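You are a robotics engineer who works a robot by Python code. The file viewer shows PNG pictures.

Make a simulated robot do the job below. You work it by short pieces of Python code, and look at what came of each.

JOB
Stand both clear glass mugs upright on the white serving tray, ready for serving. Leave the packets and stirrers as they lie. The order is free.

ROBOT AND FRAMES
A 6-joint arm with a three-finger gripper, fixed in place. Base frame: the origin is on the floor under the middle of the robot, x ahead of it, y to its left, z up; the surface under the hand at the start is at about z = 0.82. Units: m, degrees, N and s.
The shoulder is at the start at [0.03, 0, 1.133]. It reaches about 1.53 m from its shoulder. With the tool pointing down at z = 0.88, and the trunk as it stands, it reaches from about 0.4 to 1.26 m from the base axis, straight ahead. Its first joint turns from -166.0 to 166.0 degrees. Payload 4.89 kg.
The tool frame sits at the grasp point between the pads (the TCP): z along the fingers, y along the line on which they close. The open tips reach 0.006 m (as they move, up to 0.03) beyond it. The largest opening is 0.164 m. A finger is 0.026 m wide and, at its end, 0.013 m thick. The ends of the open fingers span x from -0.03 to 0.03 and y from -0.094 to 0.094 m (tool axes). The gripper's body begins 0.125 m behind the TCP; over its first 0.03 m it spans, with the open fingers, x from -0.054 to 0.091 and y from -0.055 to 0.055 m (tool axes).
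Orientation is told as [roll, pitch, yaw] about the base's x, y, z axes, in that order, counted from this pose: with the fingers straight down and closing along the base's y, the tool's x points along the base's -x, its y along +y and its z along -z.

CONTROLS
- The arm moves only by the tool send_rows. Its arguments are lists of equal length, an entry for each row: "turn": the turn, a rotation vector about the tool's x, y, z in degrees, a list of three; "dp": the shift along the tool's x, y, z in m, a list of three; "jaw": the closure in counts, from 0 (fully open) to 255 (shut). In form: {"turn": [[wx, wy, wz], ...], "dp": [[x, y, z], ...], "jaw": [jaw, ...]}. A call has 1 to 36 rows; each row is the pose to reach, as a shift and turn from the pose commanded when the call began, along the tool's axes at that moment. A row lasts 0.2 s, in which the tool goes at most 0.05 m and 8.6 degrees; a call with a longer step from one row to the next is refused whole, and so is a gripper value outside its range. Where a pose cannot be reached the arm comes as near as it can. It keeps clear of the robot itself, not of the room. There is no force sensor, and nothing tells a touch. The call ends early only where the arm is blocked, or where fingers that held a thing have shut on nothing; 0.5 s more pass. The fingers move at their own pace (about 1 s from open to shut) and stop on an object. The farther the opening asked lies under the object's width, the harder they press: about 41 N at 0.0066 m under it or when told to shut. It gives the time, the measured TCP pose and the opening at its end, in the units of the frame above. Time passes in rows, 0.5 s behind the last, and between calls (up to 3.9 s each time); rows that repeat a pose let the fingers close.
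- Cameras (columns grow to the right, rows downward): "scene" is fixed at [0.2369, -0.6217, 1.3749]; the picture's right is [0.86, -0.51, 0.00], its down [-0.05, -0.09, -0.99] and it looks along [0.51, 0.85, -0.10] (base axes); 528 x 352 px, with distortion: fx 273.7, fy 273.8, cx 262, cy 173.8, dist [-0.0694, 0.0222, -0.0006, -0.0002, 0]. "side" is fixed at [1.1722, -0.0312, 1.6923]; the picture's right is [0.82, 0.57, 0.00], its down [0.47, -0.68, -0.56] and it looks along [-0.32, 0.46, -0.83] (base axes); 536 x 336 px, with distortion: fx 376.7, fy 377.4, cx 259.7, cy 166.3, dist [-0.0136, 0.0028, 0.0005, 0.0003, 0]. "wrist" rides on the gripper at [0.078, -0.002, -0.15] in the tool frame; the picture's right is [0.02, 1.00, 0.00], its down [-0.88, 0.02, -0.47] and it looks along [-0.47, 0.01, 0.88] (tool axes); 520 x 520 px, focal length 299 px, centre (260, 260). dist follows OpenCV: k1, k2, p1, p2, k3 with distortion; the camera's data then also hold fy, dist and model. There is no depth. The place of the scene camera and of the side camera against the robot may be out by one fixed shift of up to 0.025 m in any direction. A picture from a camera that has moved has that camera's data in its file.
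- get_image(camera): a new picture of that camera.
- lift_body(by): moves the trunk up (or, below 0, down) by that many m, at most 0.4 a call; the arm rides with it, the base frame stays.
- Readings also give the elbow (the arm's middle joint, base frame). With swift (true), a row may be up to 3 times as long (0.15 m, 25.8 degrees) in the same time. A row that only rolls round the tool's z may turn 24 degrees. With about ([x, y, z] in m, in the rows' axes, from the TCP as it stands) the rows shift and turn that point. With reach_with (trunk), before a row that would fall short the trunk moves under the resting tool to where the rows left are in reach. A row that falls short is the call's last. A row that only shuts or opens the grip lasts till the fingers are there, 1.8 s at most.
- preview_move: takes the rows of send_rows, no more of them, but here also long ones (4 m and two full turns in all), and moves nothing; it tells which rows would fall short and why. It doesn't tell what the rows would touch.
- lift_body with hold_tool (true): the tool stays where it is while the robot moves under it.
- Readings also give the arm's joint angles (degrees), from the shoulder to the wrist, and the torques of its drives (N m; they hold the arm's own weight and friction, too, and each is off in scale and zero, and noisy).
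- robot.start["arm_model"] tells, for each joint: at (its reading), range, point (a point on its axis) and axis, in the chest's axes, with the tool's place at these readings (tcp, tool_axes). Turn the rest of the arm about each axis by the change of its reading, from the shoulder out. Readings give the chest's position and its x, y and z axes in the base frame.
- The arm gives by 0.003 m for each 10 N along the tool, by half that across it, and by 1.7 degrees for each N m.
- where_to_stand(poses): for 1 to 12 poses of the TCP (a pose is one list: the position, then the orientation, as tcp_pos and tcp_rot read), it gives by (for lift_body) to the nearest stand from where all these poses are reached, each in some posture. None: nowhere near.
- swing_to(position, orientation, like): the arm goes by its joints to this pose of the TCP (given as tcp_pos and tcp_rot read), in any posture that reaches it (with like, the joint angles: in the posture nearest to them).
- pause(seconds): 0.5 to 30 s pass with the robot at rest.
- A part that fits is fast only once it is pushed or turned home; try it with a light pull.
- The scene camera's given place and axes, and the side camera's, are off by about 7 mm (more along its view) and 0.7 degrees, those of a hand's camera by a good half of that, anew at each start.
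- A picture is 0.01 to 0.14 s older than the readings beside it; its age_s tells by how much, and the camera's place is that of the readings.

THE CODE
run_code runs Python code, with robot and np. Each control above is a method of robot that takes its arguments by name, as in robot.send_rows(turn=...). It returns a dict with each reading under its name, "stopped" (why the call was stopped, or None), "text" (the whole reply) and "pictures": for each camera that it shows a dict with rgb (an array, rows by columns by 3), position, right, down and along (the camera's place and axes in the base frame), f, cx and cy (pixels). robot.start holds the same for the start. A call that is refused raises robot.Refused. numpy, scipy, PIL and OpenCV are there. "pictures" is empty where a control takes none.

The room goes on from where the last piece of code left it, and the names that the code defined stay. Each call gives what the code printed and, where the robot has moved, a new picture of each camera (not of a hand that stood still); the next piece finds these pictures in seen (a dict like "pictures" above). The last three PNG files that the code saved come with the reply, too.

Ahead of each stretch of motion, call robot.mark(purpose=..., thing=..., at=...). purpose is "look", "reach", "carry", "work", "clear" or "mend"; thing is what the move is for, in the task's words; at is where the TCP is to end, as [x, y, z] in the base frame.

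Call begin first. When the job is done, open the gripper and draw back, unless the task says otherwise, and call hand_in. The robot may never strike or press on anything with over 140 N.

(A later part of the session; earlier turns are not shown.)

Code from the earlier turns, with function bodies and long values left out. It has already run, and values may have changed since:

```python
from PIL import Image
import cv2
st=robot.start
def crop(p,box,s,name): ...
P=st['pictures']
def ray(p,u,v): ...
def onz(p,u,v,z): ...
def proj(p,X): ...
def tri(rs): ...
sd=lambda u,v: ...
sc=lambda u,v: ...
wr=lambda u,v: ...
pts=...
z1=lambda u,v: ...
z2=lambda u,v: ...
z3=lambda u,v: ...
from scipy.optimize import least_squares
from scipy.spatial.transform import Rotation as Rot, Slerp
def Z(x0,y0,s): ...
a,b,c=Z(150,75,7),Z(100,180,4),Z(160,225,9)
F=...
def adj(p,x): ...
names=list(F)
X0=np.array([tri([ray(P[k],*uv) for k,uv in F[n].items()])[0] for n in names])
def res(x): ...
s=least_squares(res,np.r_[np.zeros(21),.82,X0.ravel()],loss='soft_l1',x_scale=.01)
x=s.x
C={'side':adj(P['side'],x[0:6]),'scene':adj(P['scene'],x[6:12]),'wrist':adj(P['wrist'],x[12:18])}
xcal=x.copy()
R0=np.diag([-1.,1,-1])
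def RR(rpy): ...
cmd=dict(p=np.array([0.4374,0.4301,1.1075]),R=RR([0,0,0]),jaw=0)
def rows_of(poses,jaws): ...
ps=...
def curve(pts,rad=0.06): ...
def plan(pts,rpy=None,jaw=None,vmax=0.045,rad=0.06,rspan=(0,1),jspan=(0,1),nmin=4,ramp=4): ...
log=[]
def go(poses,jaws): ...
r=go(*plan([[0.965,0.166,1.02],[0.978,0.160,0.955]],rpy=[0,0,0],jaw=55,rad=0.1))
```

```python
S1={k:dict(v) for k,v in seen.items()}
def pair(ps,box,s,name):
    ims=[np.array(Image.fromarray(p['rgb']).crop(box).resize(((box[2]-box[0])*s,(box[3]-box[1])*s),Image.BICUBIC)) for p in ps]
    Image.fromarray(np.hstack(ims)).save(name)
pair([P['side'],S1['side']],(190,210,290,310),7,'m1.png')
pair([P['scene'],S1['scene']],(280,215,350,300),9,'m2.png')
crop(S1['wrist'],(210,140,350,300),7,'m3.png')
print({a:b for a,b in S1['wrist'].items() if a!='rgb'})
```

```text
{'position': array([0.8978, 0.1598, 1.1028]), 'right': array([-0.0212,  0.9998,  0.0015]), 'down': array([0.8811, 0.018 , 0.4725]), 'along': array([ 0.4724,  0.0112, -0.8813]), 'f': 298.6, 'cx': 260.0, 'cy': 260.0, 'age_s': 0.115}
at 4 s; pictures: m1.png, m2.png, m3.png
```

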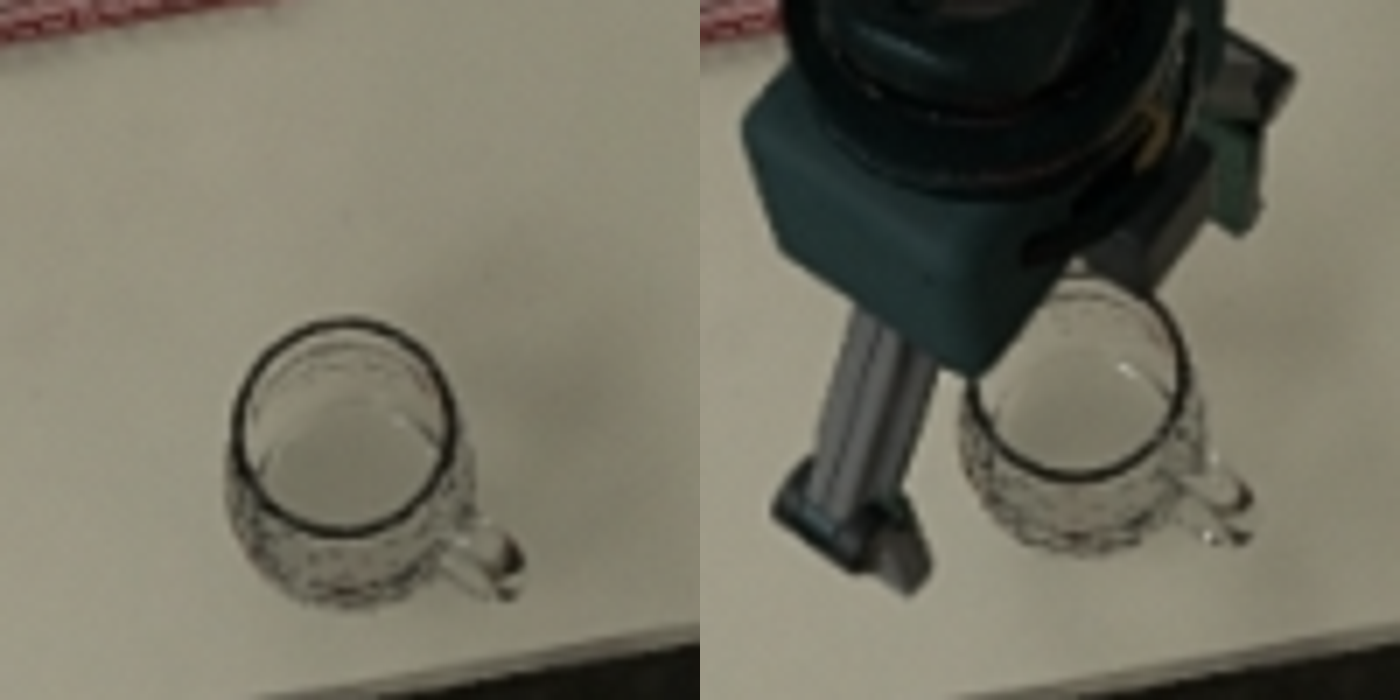

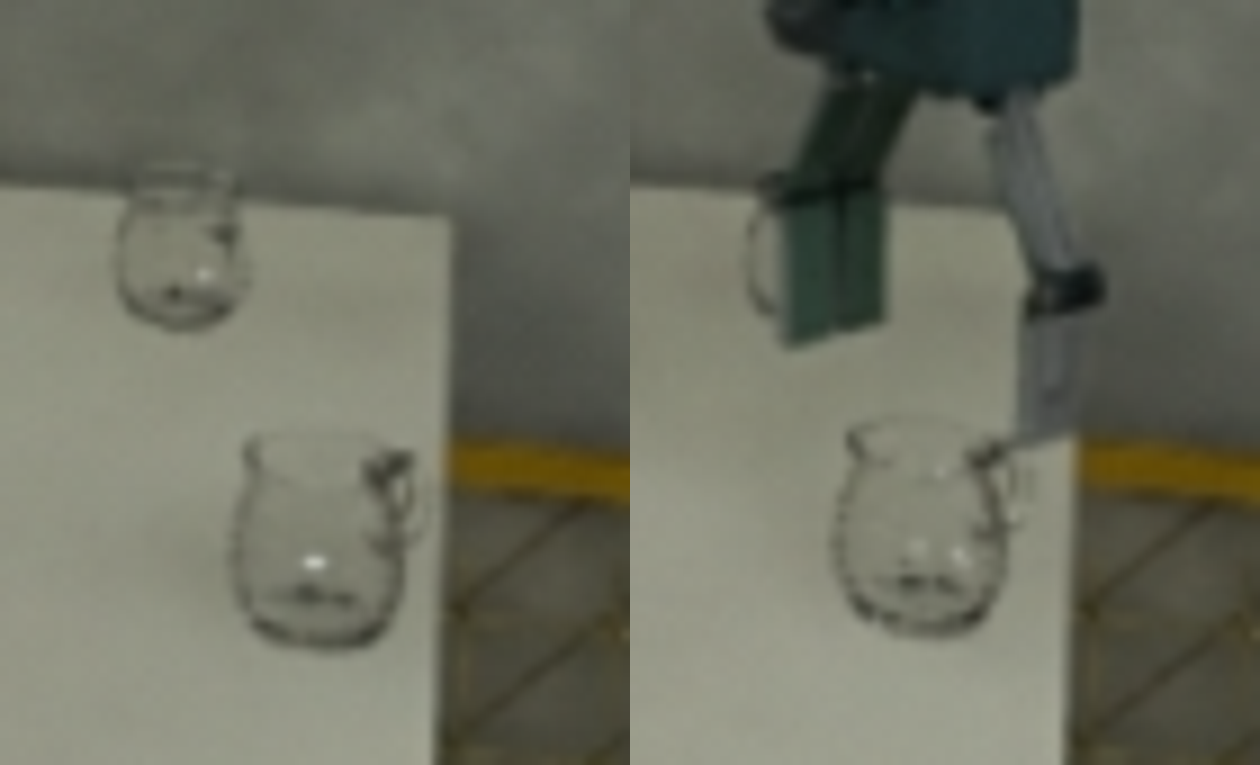

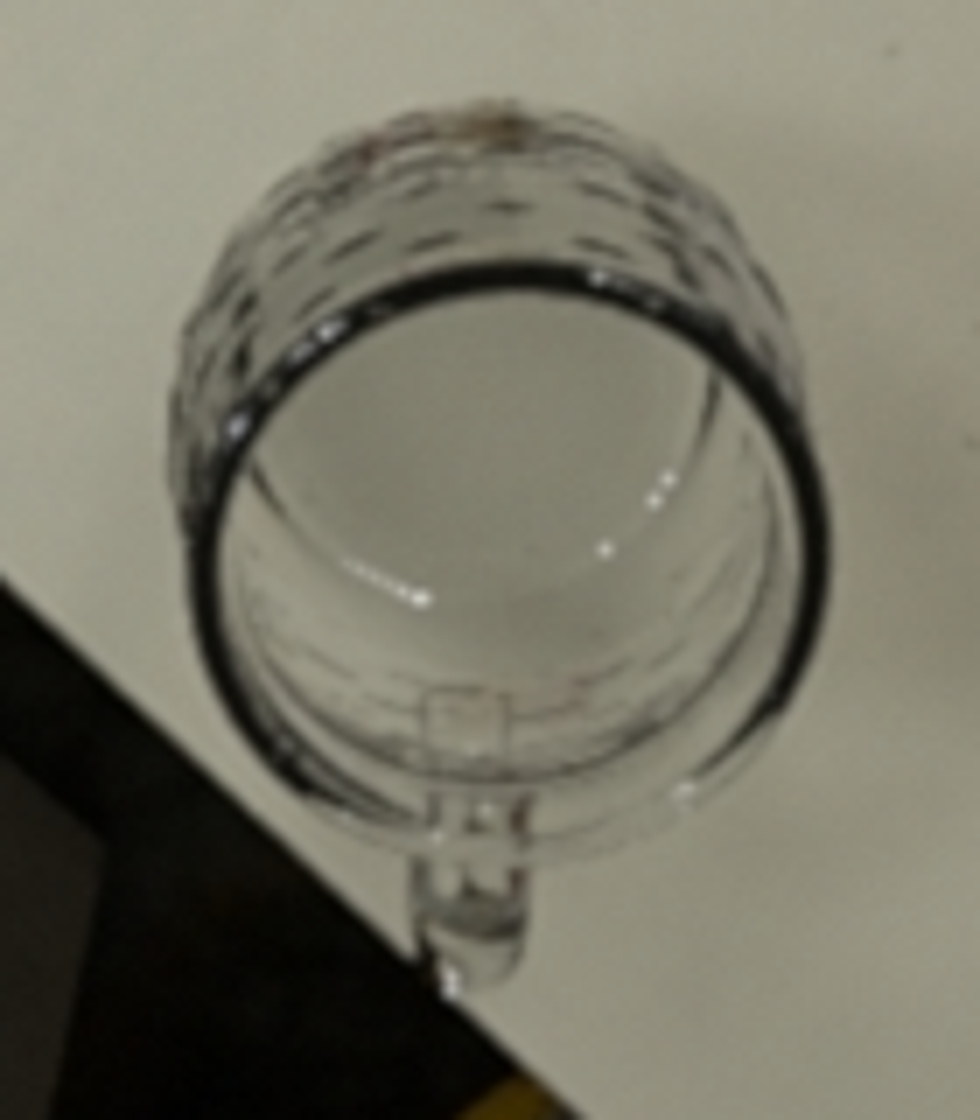

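```python
g=robot.get_image(camera='wrist');print(g['text'])
W1=g['pictures']['wrist'];print(W1['position'],W1['along'])
pair([S1['wrist'],W1],(210,140,350,300),5,'m1.png')
def circ(p,uv,z):
    Q=np.array([onz(p,*q,z)[:2] for q in uv])
    s=np.linalg.lstsq(np.c_[2*Q,np.ones(len(Q))],(Q**2).sum(1),rcond=None)[0]
    rr=np.sqrt(s[2]+s[0]**2+s[1]**2)
    return s[:2],round(2*rr,4),round(np.std(np.linalg.norm(Q-s[:2],axis=1)),5)
w=Z(210,140,7)
rimw1=[w(*q) for q in [(187,570),(510,256),(833,560),(520,868),(285,780),(780,715),(735,330),(290,340),(690,805),(380,277)]]
q=Z(190,210,7)
rims1=[q(u-700,v) for u,v in [(968,385),(1078,483),(1190,375),(1155,292),(1160,447),(1000,453)]]
for z in (0.885,0.89,0.895,0.90,0.905):
    print(z,circ(S1['wrist'],rimw1,z),circ(adj(S1['wrist'],xcal[12:18]),rimw1,z),circ(C['side'],rims1,z))
print('B',onz(adj(S1['wrist'],xcal[12:18]),18,42,.8152),onz(S1['wrist'],18,42,.8152))
crop(S1['wrist'],(0,0,520,520),2,'wrist.png')
```

```text
taken
[0.8977 0.16   1.1026] [ 0.4731  0.011  -0.8809]
0.885 (array([0.9812, 0.1792]), np.float64(0.0716), np.float64(0.00035)) (array([0.9833, 0.1796]), np.float64(0.0722), np.float64(0.00037)) (array([0.9735, 0.1832]), np.float64(0.0701), np.float64(0.00012))
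0.89 (array([0.9793, 0.1787]), np.float64(0.0699), np.float64(0.00034)) (array([0.9814, 0.1792]), np.float64(0.0706), np.float64(0.00036)) (array([0.9746, 0.1819]), np.float64(0.0696), np.float64(0.00012))
0.895 (array([0.9773, 0.1783]), np.float64(0.0683), np.float64(0.00033)) (array([0.9794, 0.1787]), np.float64(0.0689), np.float64(0.00035)) (array([0.9758, 0.1806]), np.float64(0.0692), np.float64(0.00011))
0.9 (array([0.9754, 0.1778]), np.float64(0.0667), np.float64(0.00032)) (array([0.9775, 0.1783]), np.float64(0.0673), np.float64(0.00034)) (array([0.977 , 0.1793]), np.float64(0.0688), np.float64(0.00011))
0.905 (array([0.9735, 0.1774]), np.float64(0.065), np.float64(0.00032)) (array([0.9755, 0.1778]), np.float64(0.0656), np.float64(0.00033)) (array([0.9782, 0.1779]), np.float64(0.0683), np.float64(0.00011))
B [ 0.8634 -0.0307  0.8152] [ 0.8618 -0.0305  0.8152]
at 4 s; pictures: m1.png, wrist.png
```

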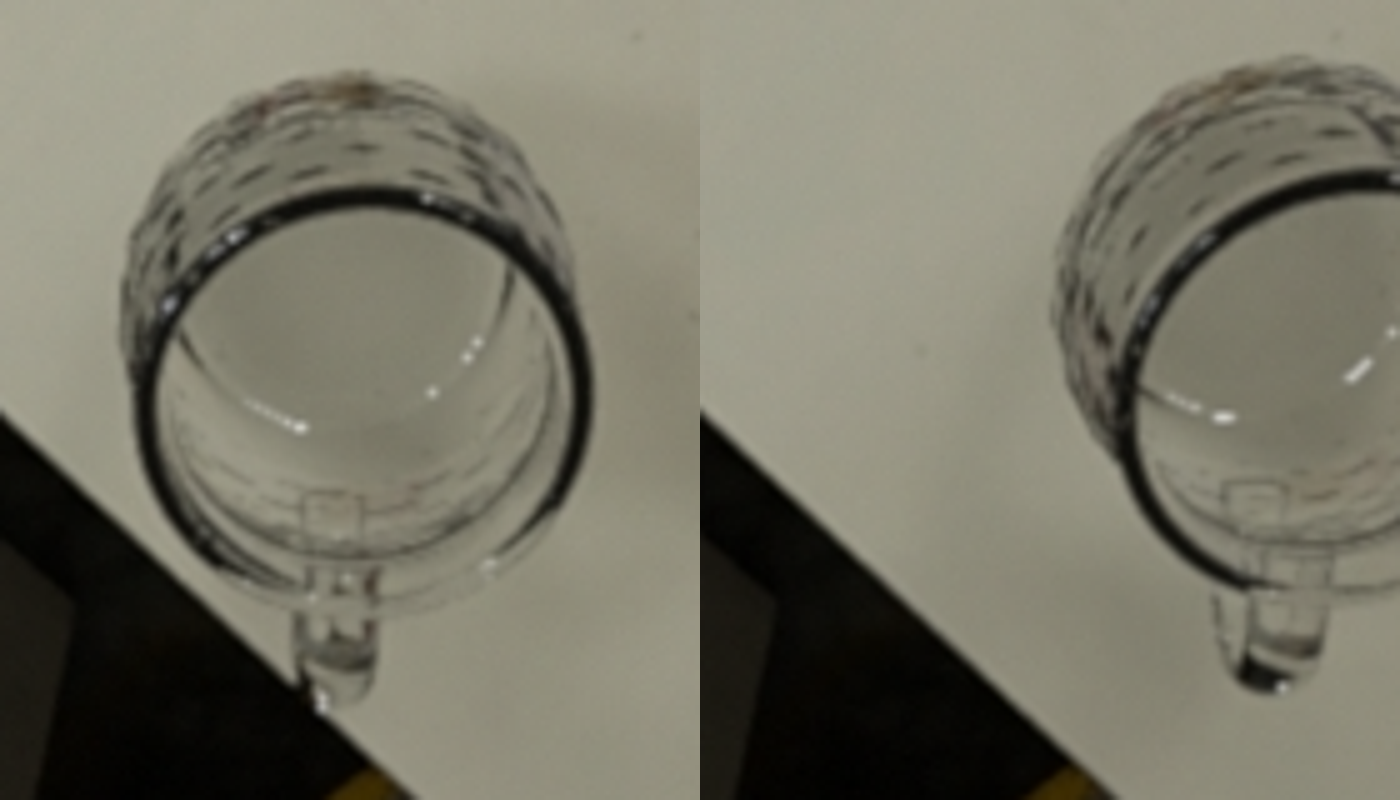

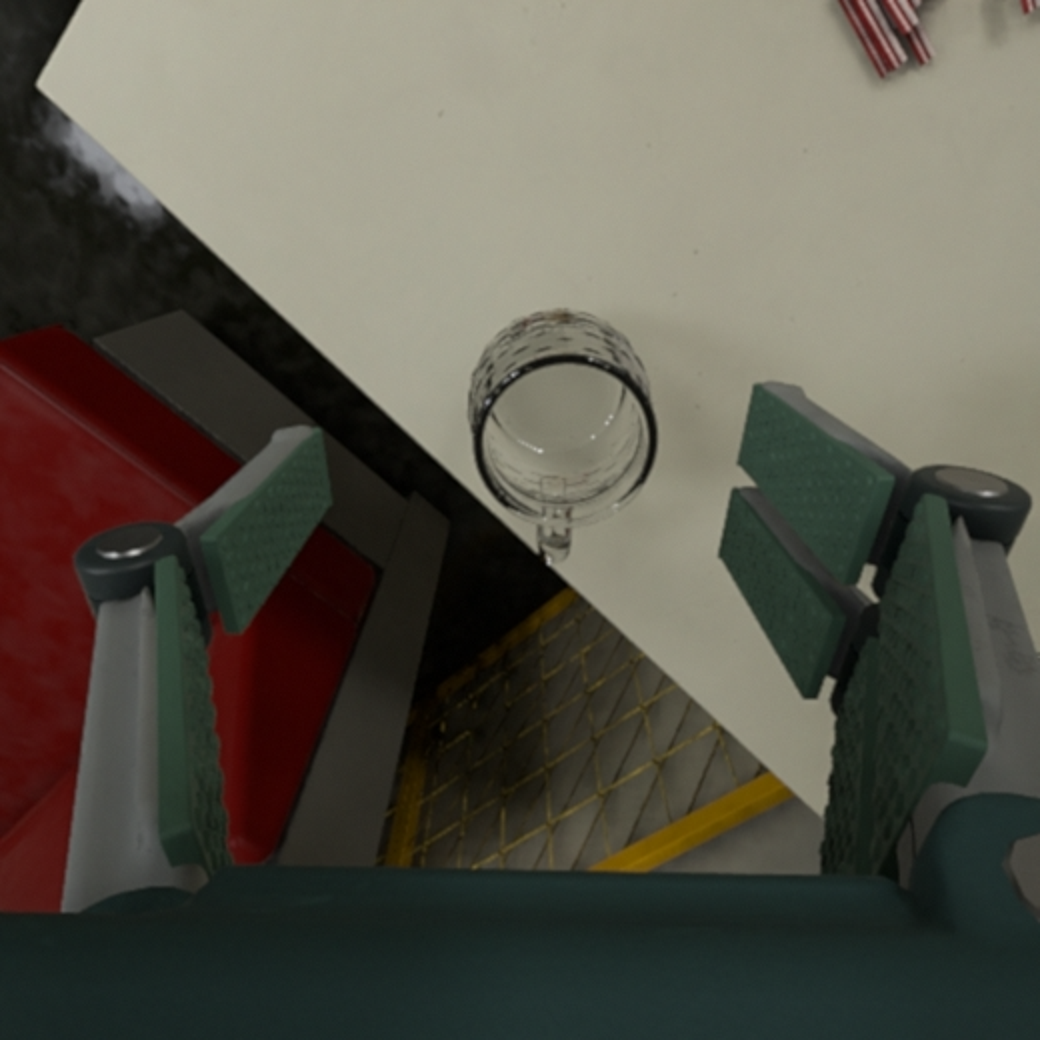

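```python
g2=robot.get_image(camera='wrist');W2=g2['pictures']['wrist']
D2=robot.get_image(camera='side')['pictures']['side']
E2=robot.get_image(camera='scene')['pictures']['scene']
g3=robot.get_image(camera='wrist');W3=g3['pictures']['wrist']
print({k:v for k,v in g3.items() if k!='pictures'})
pair([W1,W2,W3],(220,110,420,310),3,'m1.png')
pair([P['side'],D2],(130,30,500,336),2,'m2.png')
pair([P['scene'],E2],(270,215,350,300),8,'m3.png')
```

```text
{'stopped': None, 'text': 'taken', 'taken': ''}
at 4 s; pictures: m1.png, m2.png, m3.png
```

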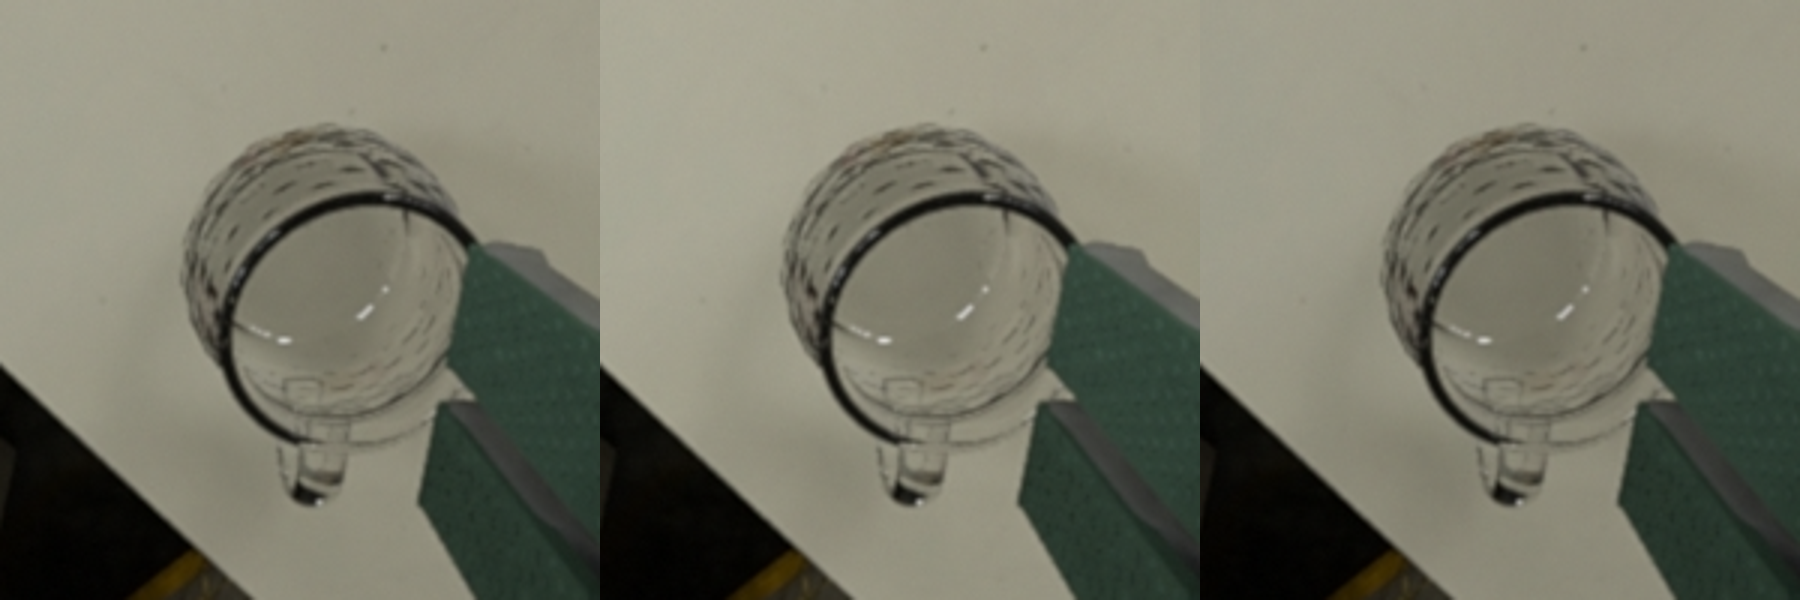

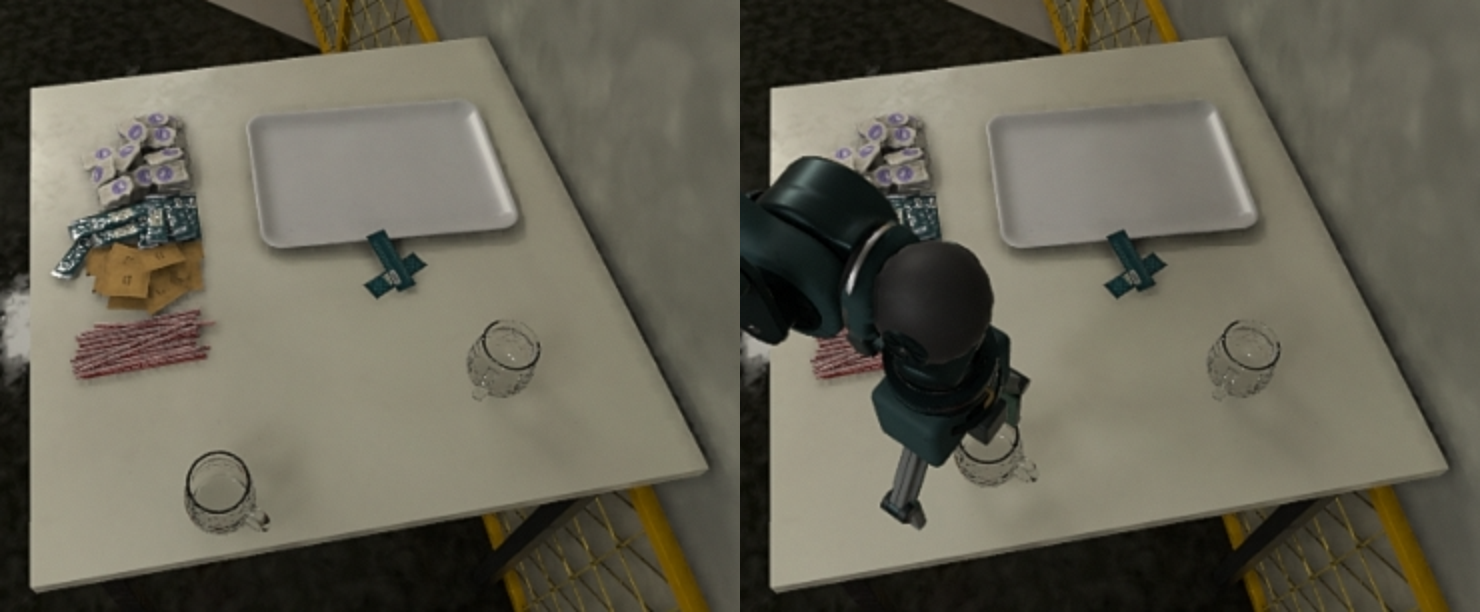

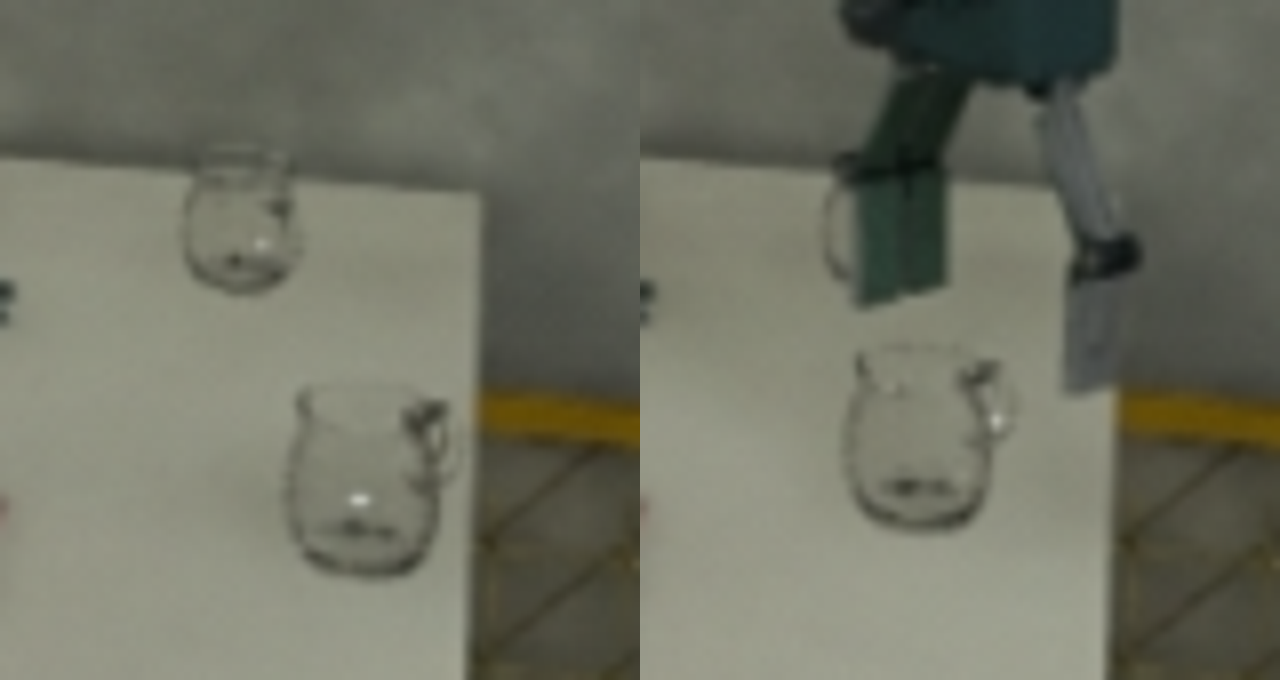

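```python
w=Z(220,110,3)
rimw=[w(*q) for q in [(220,345),(232,285),(275,225),(370,191),(440,210),(470,238),(240,405),(290,441),(350,448),(410,430)]]
for z in (0.89,0.895,0.90):
    print(z,circ(W3,rimw,z),circ(adj(W3,xcal[12:18]),rimw,z))
Rt=RR(r['tcp_rot']);pt=np.array(r['tcp_pos'])
def ontool(p,u,v,y,Rt,pt):
    o,d=ray(p,u,v);o=Rt.T@(o-pt);d=Rt.T@d
    return o+d*(y-o[1])/d[1]
for q in [(322,429),(332,503),(215,545),(240,630)]: print(ontool(S1['wrist'],*wr(*q),-.0643,Rt,pt))
for q in [(755,385),(738,461),(733,490),(719,553),(880,483),(850,585),(808,696)]: print(ontool(S1['wrist'],*wr(*q),.0643,Rt,pt))
# overlay of a guessed profile
prof=[(0,.027),(.008,.034),(.02,.039),(.032,.0398),(.05,.038),(.068,.033),(.081,.0345)]
def over(p,cen,box,s,name,z0=.815):
    im=np.array(Image.fromarray(p['rgb']).crop(box).resize(((box[2]-box[0])*s,(box[3]-box[1])*s),Image.BICUBIC))
    t=np.linspace(0,2*np.pi,48)
    for i,(h,rr) in enumerate(prof):
        uv=proj(p,np.c_[cen[0]+rr*np.cos(t),cen[1]+rr*np.sin(t),np.full(48,z0+h)])
        for u,v in uv: cv2.circle(im,(int((u-box[0]+.5)*s),int((v-box[1]+.5)*s)),1,(255,0,0) if i in(0,3,6) else (0,0,255),-1)
    Image.fromarray(im).save(name)
over(C['scene'],(.9775,.1605),(295,255,340,295),16,'m1.png')
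over(C['side'],(1.167,.492),(350,180,415,240),12,'m2.png')
over(W3,circ(W3,rimw,.896)[0],(260,130,400,290),5,'m3.png')
```

```text
0.89 (array([0.976 , 0.2205]), np.float64(0.068), np.float64(0.0003)) (array([0.9781, 0.2213]), np.float64(0.0686), np.float64(0.0003))
0.895 (array([0.9742, 0.219 ]), np.float64(0.0664), np.float64(0.00029)) (array([0.9763, 0.2198]), np.float64(0.067), np.float64(0.00029))
0.9 (array([0.9723, 0.2176]), np.float64(0.0648), np.float64(0.00028)) (array([0.9744, 0.2184]), np.float64(0.0654), np.float64(0.00028))
[ 0.0111 -0.0643  0.035 ]
[-0.0153 -0.0643  0.0345]
[ 0.0124 -0.0643 -0.0408]
[-0.011  -0.0643 -0.0396]
[0.0338 0.0643 0.0148]
[0.0108 0.0643 0.0156]
[0.0017 0.0643 0.0148]
[-0.021   0.0643  0.0154]
[ 0.0339  0.0643 -0.0505]
[ 0.0125  0.0643 -0.0517]
[-0.0181  0.0643 -0.0503]
at 4 s; pictures: m1.png, m2.png, m3.png
```

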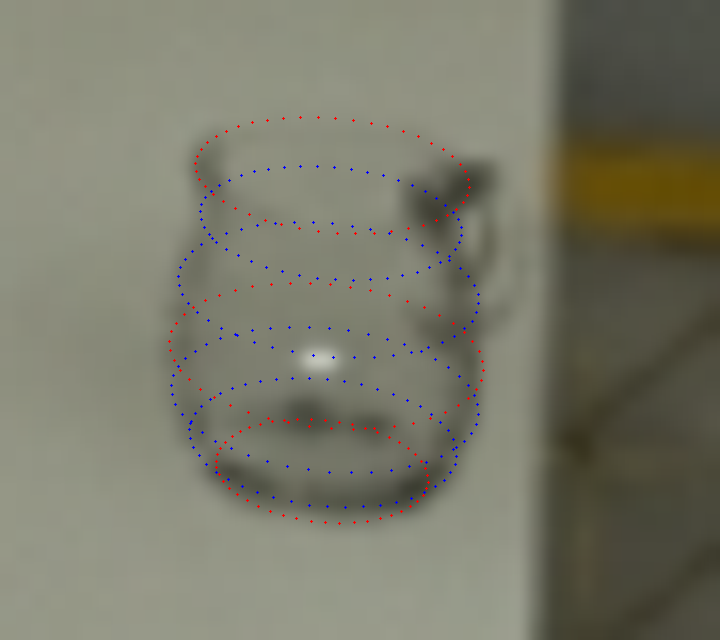

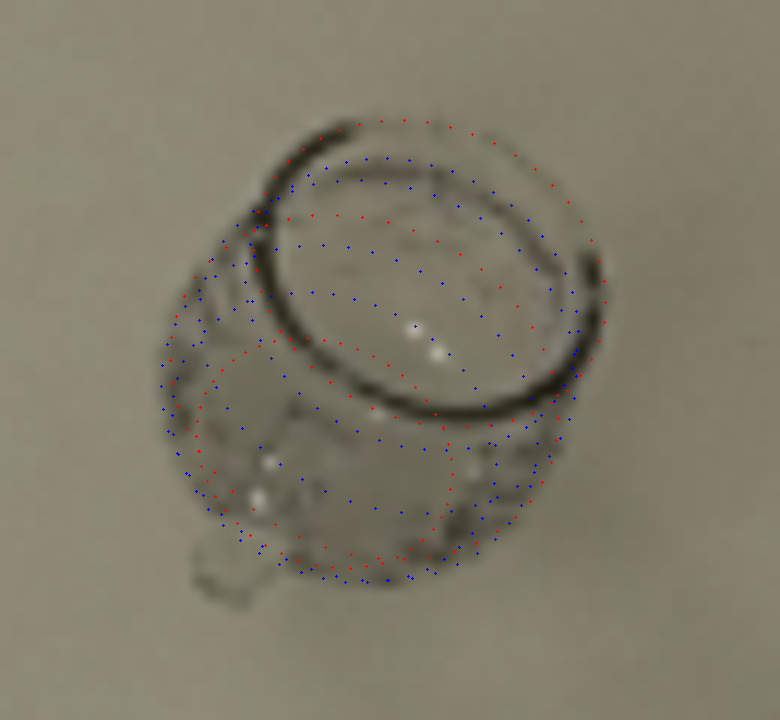

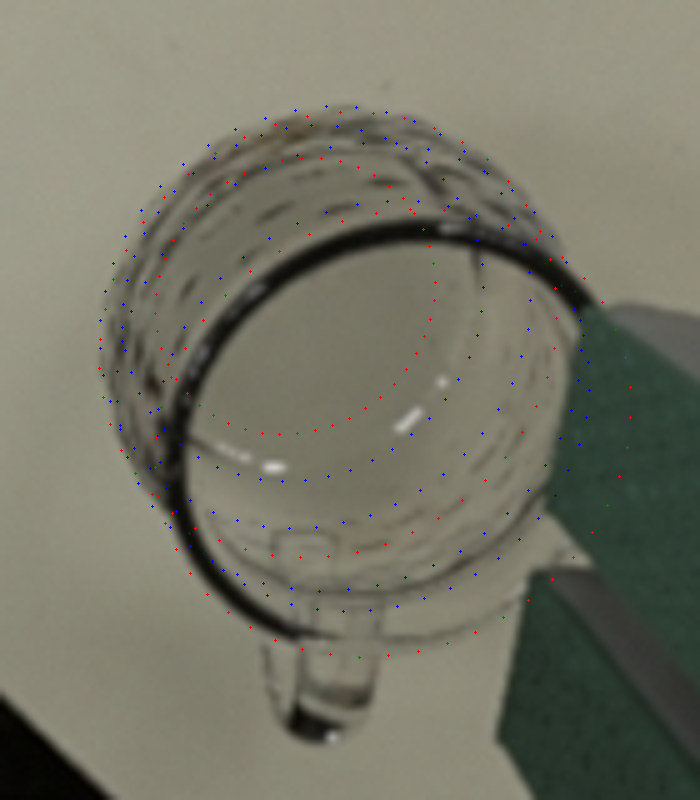

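```python
def multi(items,s,name):
    ims=[np.array(Image.fromarray(p['rgb']).crop(box).resize(((box[2]-box[0])*s,(box[3]-box[1])*s),Image.BICUBIC)) for p,box in items]
    im=np.hstack(ims).astype(float);im=255*(im/255)**.7
    Image.fromarray(im.astype('uint8')).save(name)
multi([(S1['wrist'],(80,180,180,380)),(S1['wrist'],(350,180,470,380))],6,'m1.png')
multi([(P['wrist'],(30,180,140,380)),(P['wrist'],(385,180,520,380))],6,'m2.png')
```

```text
at 4 s; pictures: m1.png, m2.png
```

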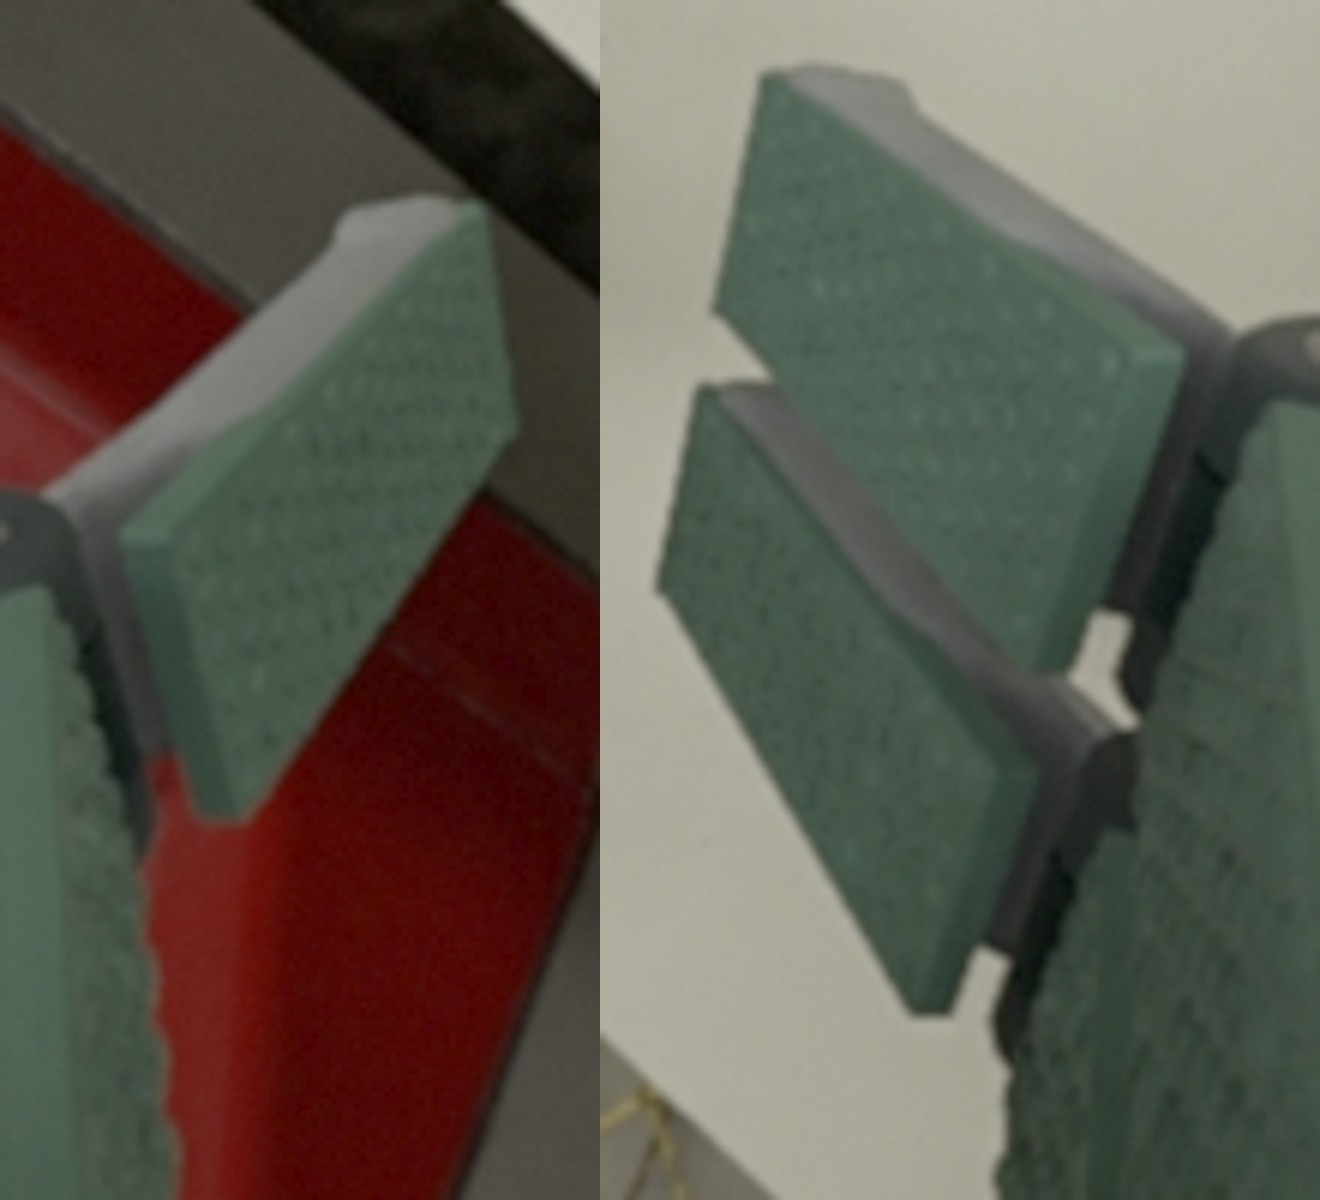

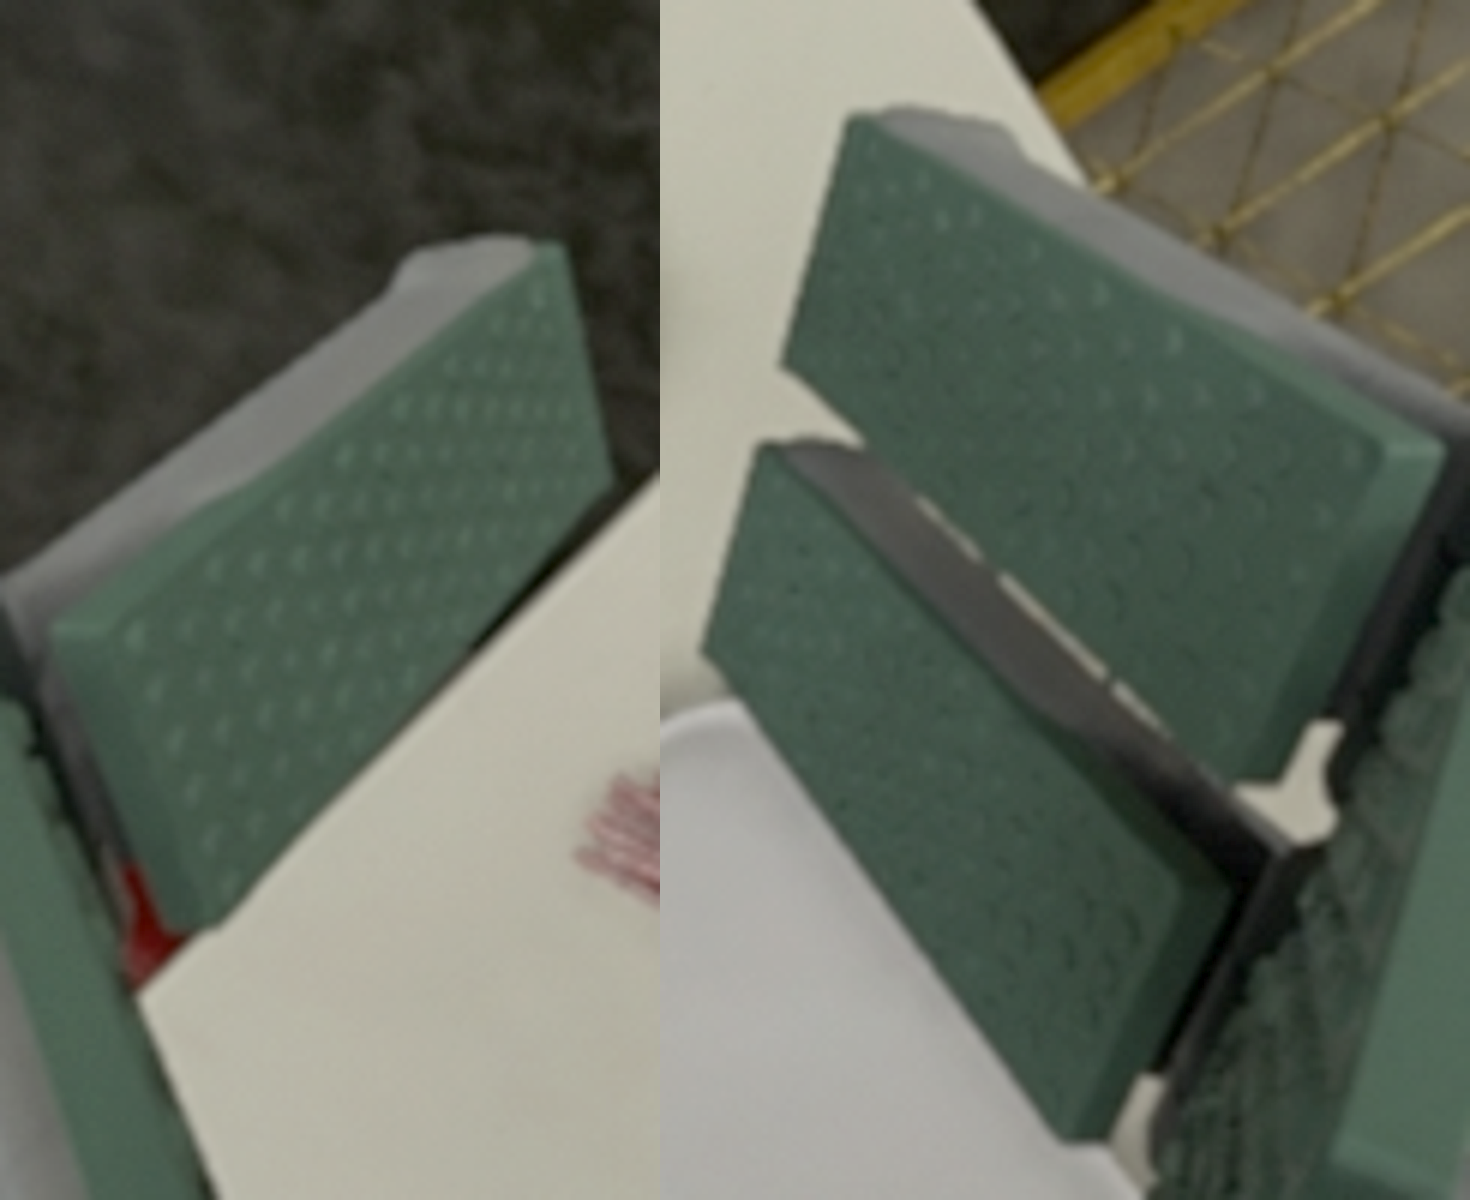

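```python
def intool(p,Rt,pt):
    q=dict(p);q['position']=Rt.T@(np.array(p['position'])-pt)
    for k in('right','down','along'):q[k]=Rt.T@np.array(p[k])
    return q
T1=intool(S1['wrist'],Rt,pt);T0=intool(P['wrist'],RR(st['tcp_rot']),np.array(st['tcp_pos']))
print(T0['position'],T1['position'],T0['along'],T1['along'])
TC=dict(T1);TC['position']=np.array([.078,-.002,-.1495])
l1,r1,l0,r0=Z(80,180,6),Z(250,180,6),Z(30,180,6),Z(275,180,6)
# (pic, side, centre sign, edge sign, tip?, uv)
obs=[(1,-1,0,1,1,l1(486,200)),(1,-1,0,-1,1,l1(519,436)),(1,-1,0,1,0,l1(170,540)),(1,-1,0,-1,0,l1(245,824)),
(1,1,1,1,1,r1(762,72)),(1,1,1,-1,1,r1(712,310)),(1,1,-1,1,1,r1(698,385)),(1,1,-1,-1,1,r1(656,587)),(1,1,1,1,0,r1(1135,352)),(1,1,-1,-1,0,r1(912,1015)),(1,1,-1,1,0,r1(997,775)),
(0,-1,0,1,1,l0(563,242)),(0,-1,0,-1,1,l0(614,488)),(0,-1,0,1,0,l0(103,632)),(0,-1,0,-1,0,l0(220,928)),
(0,1,1,1,1,r0(848,114)),(0,1,1,-1,1,r0(780,364)),(0,1,-1,1,1,r0(758,443)),(0,1,-1,-1,1,r0(700,652)),(0,1,1,1,0,r0(1388,446)),(0,1,-1,-1,0,r0(1062,1142)),(0,1,-1,1,0,r0(1183,880))]
def rs(x):
    c=adj(TC,x[:6]);wd,off,L,zt0,zt1,do=x[6:]
    o=[.1637,.1287];out=[]
    for i,sg,cs,es,tip,uv in obs:
        X=[cs*off+es*wd/2,sg*(o[i]/2+do),[zt0,zt1][i]-(0 if tip else L)]
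        out+=list((proj(c,np.array(X))[0]-uv)/.5)
    return np.r_[out,x[:3]/.003,x[3:6]/np.radians(.3),(wd-.026)/.002,(off-.017)/.001,(zt0-.006)/.001,do/.001]
s=least_squares(rs,np.r_[np.zeros(6),.026,.017,.07,.006,.02,0],x_scale=.01)
print(s.cost,s.x[:3],np.degrees(s.x[3:6]),s.x[6:]);print(np.round(s.fun,1))
xw=s.x[:6]
def wcal(p):
    # apply tool-frame correction to a wrist picture
    Rw=np.array([p['right'],p['down'],p['along']]).T@np.array([TC['right'],TC['down'],TC['along']])
    return adj(p,np.r_[Rw@xw[:3],Rw@xw[3:]])
for z in (0.885,0.89,0.895,0.90): print(z,circ(wcal(W3),rimw,z),circ(wcal(S1['wrist']),rimw1,z))
```

```text
[ 0.0787 -0.0026 -0.1485] [ 0.0775 -0.0015 -0.1488] [-0.4705  0.0107  0.8823] [-0.4724  0.0097  0.8813]
73.18896457751462 [-0.0041 -0.0026 -0.0069] [ 0.1053  0.6084 -0.0618] [0.025  0.0167 0.0686 0.0068 0.0189 0.0009]
[-2.2  2.7 -2.9 -2.6  2.7 -1.1  1.3  1.4  0.5  1.1  1.   0.5  0.7 -0.5
  1.  -0.9 -1.9  0.3 -0.2  3.6 -1.1 -1.3 -1.2  1.1 -2.8 -4.   1.9 -2.
  0.1  2.4 -0.5 -0.1  0.  -0.9  0.6 -2.1  1.3 -2.3 -1.4 -1.5  1.3  2.7
  0.6  1.7 -1.4 -0.9 -2.3  0.4  2.  -0.2 -0.5 -0.3  0.8  0.9]
0.885 (array([0.9817, 0.2206]), np.float64(0.0713), np.float64(0.00032)) (array([0.9852, 0.1768]), np.float64(0.0734), np.float64(0.00033))
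0.89 (array([0.9799, 0.2192]), np.float64(0.0697), np.float64(0.00031)) (array([0.9833, 0.1764]), np.float64(0.0718), np.float64(0.00033))
0.895 (array([0.9781, 0.2178]), np.float64(0.0681), np.float64(0.0003)) (array([0.9814, 0.1759]), np.float64(0.0701), np.float64(0.00032))
0.9 (array([0.9763, 0.2164]), np.float64(0.0665), np.float64(0.0003)) (array([0.9796, 0.1755]), np.float64(0.0685), np.float64(0.00031))
at 4 s; pictures: none, as the robot has not moved
```

```python
robot.mark(purpose='reach',thing='near clear glass mug',at=[0.977,0.217,0.856])
r=go(*plan([[0.9790,0.2157,0.945],[0.9790,0.2157,0.857]],vmax=0.025,rad=0.035,ramp=3))
```

```text
8 rows; stopped: None
t: 6.5
tcp_pos: [0.9779, 0.2151, 0.8581]
tcp_rot: [0.1, 0.0, 0.0]
opening: 0.1287
joint angles: [-12.8, 50.6, 0.0, 130.6, 0.1, 90.1, 12.7]
joint torques: [-1.77, -64.72, -2.75, -23.02, -0.67, -0.19, -0.04]
elbow: [0.4782, 0.1012, 1.5113]
joints allow a turn about the tool's z of: [160.0, -180.0]
trunk travel left (down, up): [-0.18, 0.21]
chest position: [-0.0001, -0.0001, 1.1329]
chest axes: [[1.0, 0.0, 0.0001], [0.0, 1.0, 0.0], [-0.0001, 0.0, 1.0]]
cmd [0.979  0.2157 0.857 ]
at 6 s; pictures: scene, wrist, side
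```

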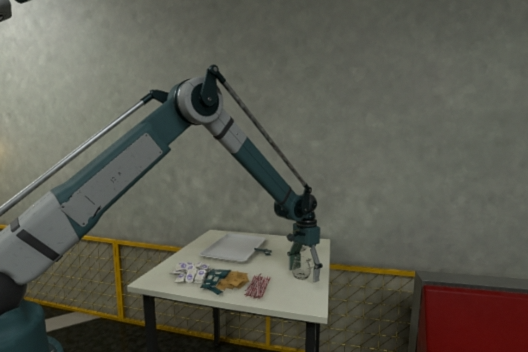

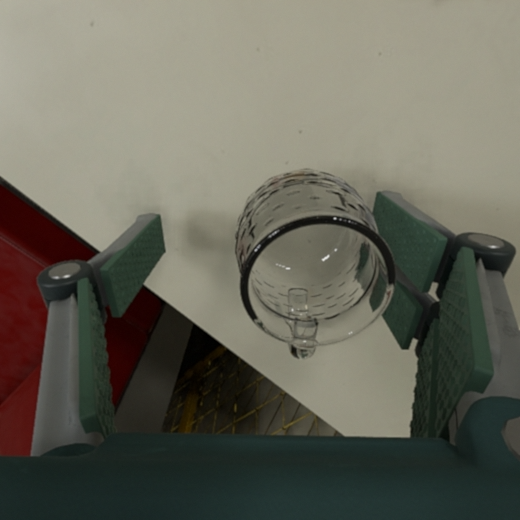

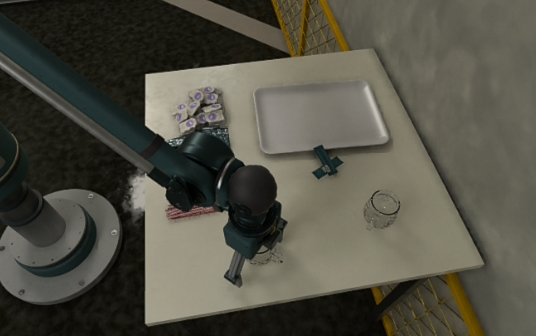

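```python
S2={k:dict(v) for k,v in seen.items()}
W4=robot.get_image(camera='wrist')['pictures']['wrist']
E4=robot.get_image(camera='scene')['pictures']['scene']
pair([S2['wrist'],W4],(220,150,420,380),4,'m1.png')
pair([E2,S2['scene'],E4],(275,225,335,295),9,'m2.png')
print(W4['position'],S2['wrist']['position'],W4['age_s'])
```

```text
[0.9015 0.2121 1.0049] [0.9015 0.2121 1.0049] 0.124
at 6 s; pictures: m1.png, m2.png
```

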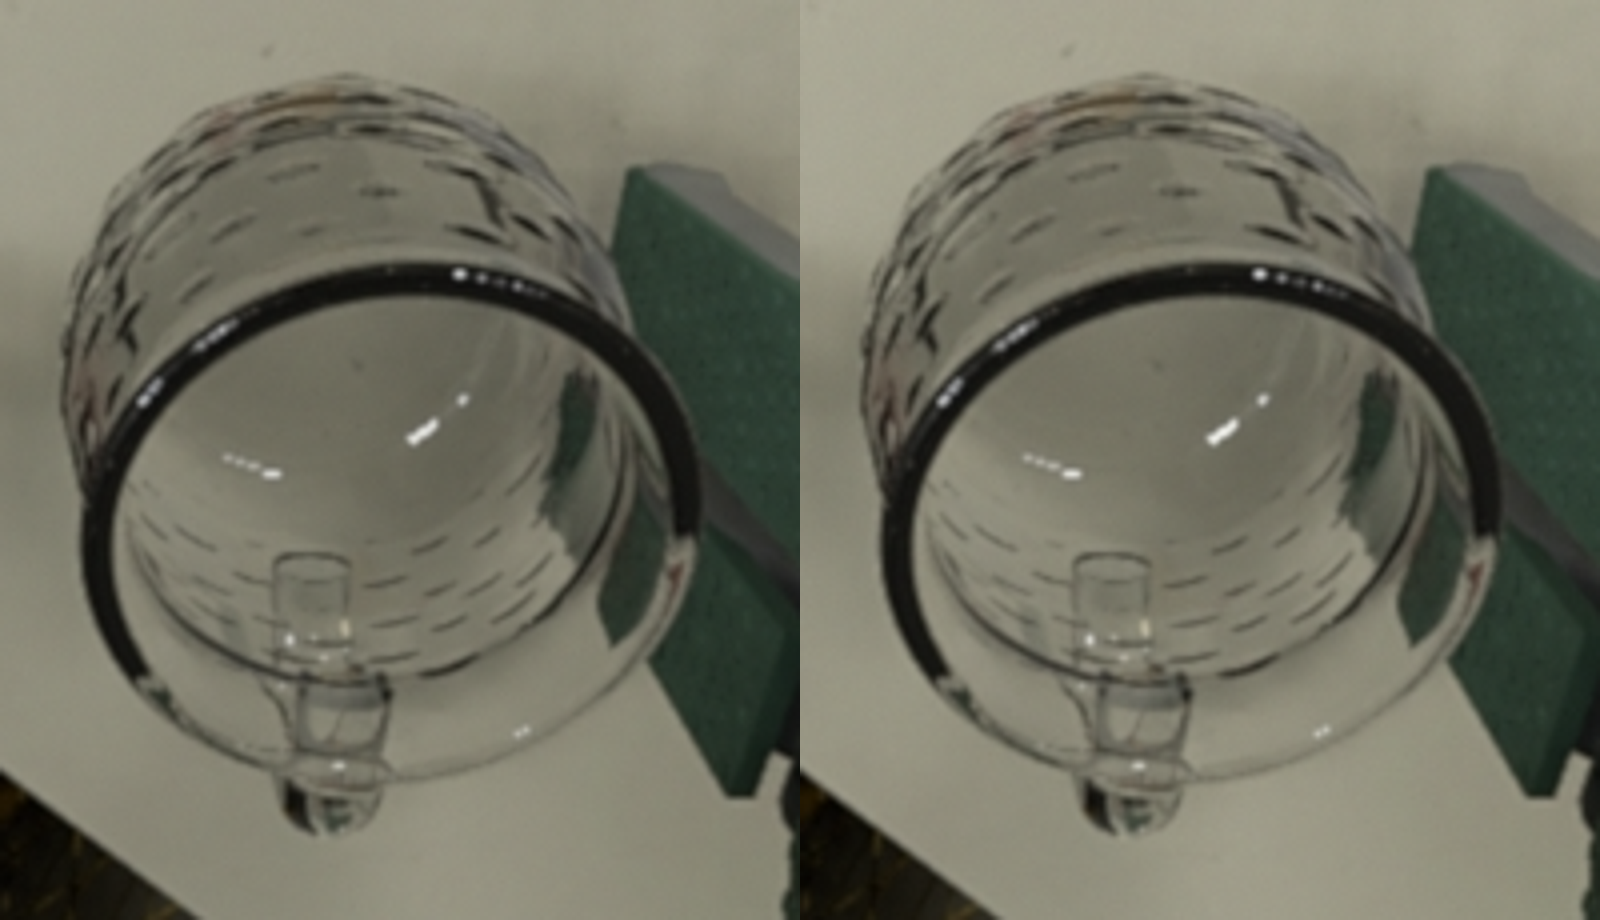

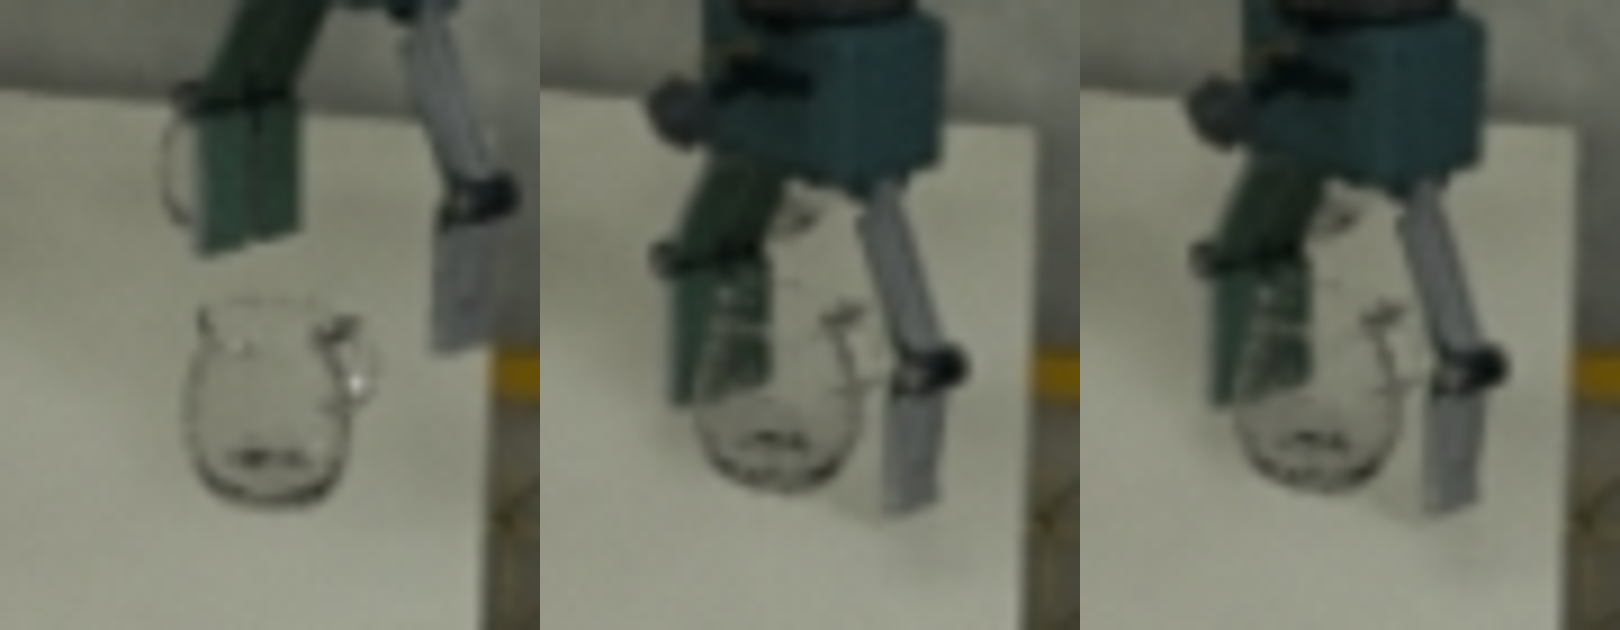

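```python
w=Z(220,150,4)
rim4=[w(*q) for q in [(80,545),(98,450),(190,332),(300,278),(420,259),(560,289),(660,378),(703,500),(680,610),(560,732),(420,779),(240,768),(130,690)]]
for z in (0.89,0.895,0.898,0.90,0.905): print(z,circ(wcal(W4),rim4,z),circ(W4,rim4,z))
# table specks seen from two heights
def speck(p,u,v,h=5):
    g=cv2.GaussianBlur(p['rgb'].astype(float).mean(2),(0,0),1)
    u,v=int(round(u)),int(round(v));a=g[v-h:v+h+1,u-h:u+h+1];a=np.clip(np.median(a)-a,0,None)**3
    yy,xx=np.mgrid[-h:h+1,-h:h+1];return u+(a*xx).sum()/a.sum(),v+(a*yy).sum()/a.sum()
for f in (lambda p:p,wcal):
  for a_,b_ in [((220,57),(92,23)),((348,126),(301,132)),((402,75),(380,53))]:
    print(tri([ray(f(S1['wrist']),*speck(S1['wrist'],*a_)),ray(f(W4),*speck(W4,*b_))]))
```

```text
0.89 (array([0.9839, 0.2387]), np.float64(0.0748), np.float64(0.00034)) (array([0.9772, 0.24  ]), np.float64(0.0714), np.float64(0.00033))
0.895 (array([0.9807, 0.2375]), np.float64(0.0717), np.float64(0.00033)) (array([0.9739, 0.2388]), np.float64(0.0683), np.float64(0.00031))
0.898 (array([0.9787, 0.2368]), np.float64(0.0699), np.float64(0.00032)) (array([0.9719, 0.2381]), np.float64(0.0664), np.float64(0.0003))
0.9 (array([0.9775, 0.2363]), np.float64(0.0687), np.float64(0.00031)) (array([0.9706, 0.2376]), np.float64(0.0652), np.float64(0.0003))
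0.905 (array([0.9742, 0.2351]), np.float64(0.0656), np.float64(0.0003)) (array([0.9673, 0.2364]), np.float64(0.062), np.float64(0.00028))
(array([0.8687, 0.1275, 0.8168]), [0.0007, 0.0007])
(array([0.9158, 0.235 , 0.8248]), [0.0003, 0.0003])
(array([0.8784, 0.2732, 0.8221]), [0.0008, 0.0008])
(array([0.8703, 0.1242, 0.8232]), [0.0012, 0.0012])
(array([0.9175, 0.2321, 0.8312]), [0.0009, 0.0009])
(array([0.879 , 0.2737, 0.8197]), [0.0012, 0.0012])
at 6 s; pictures: none, as the robot has not moved
```

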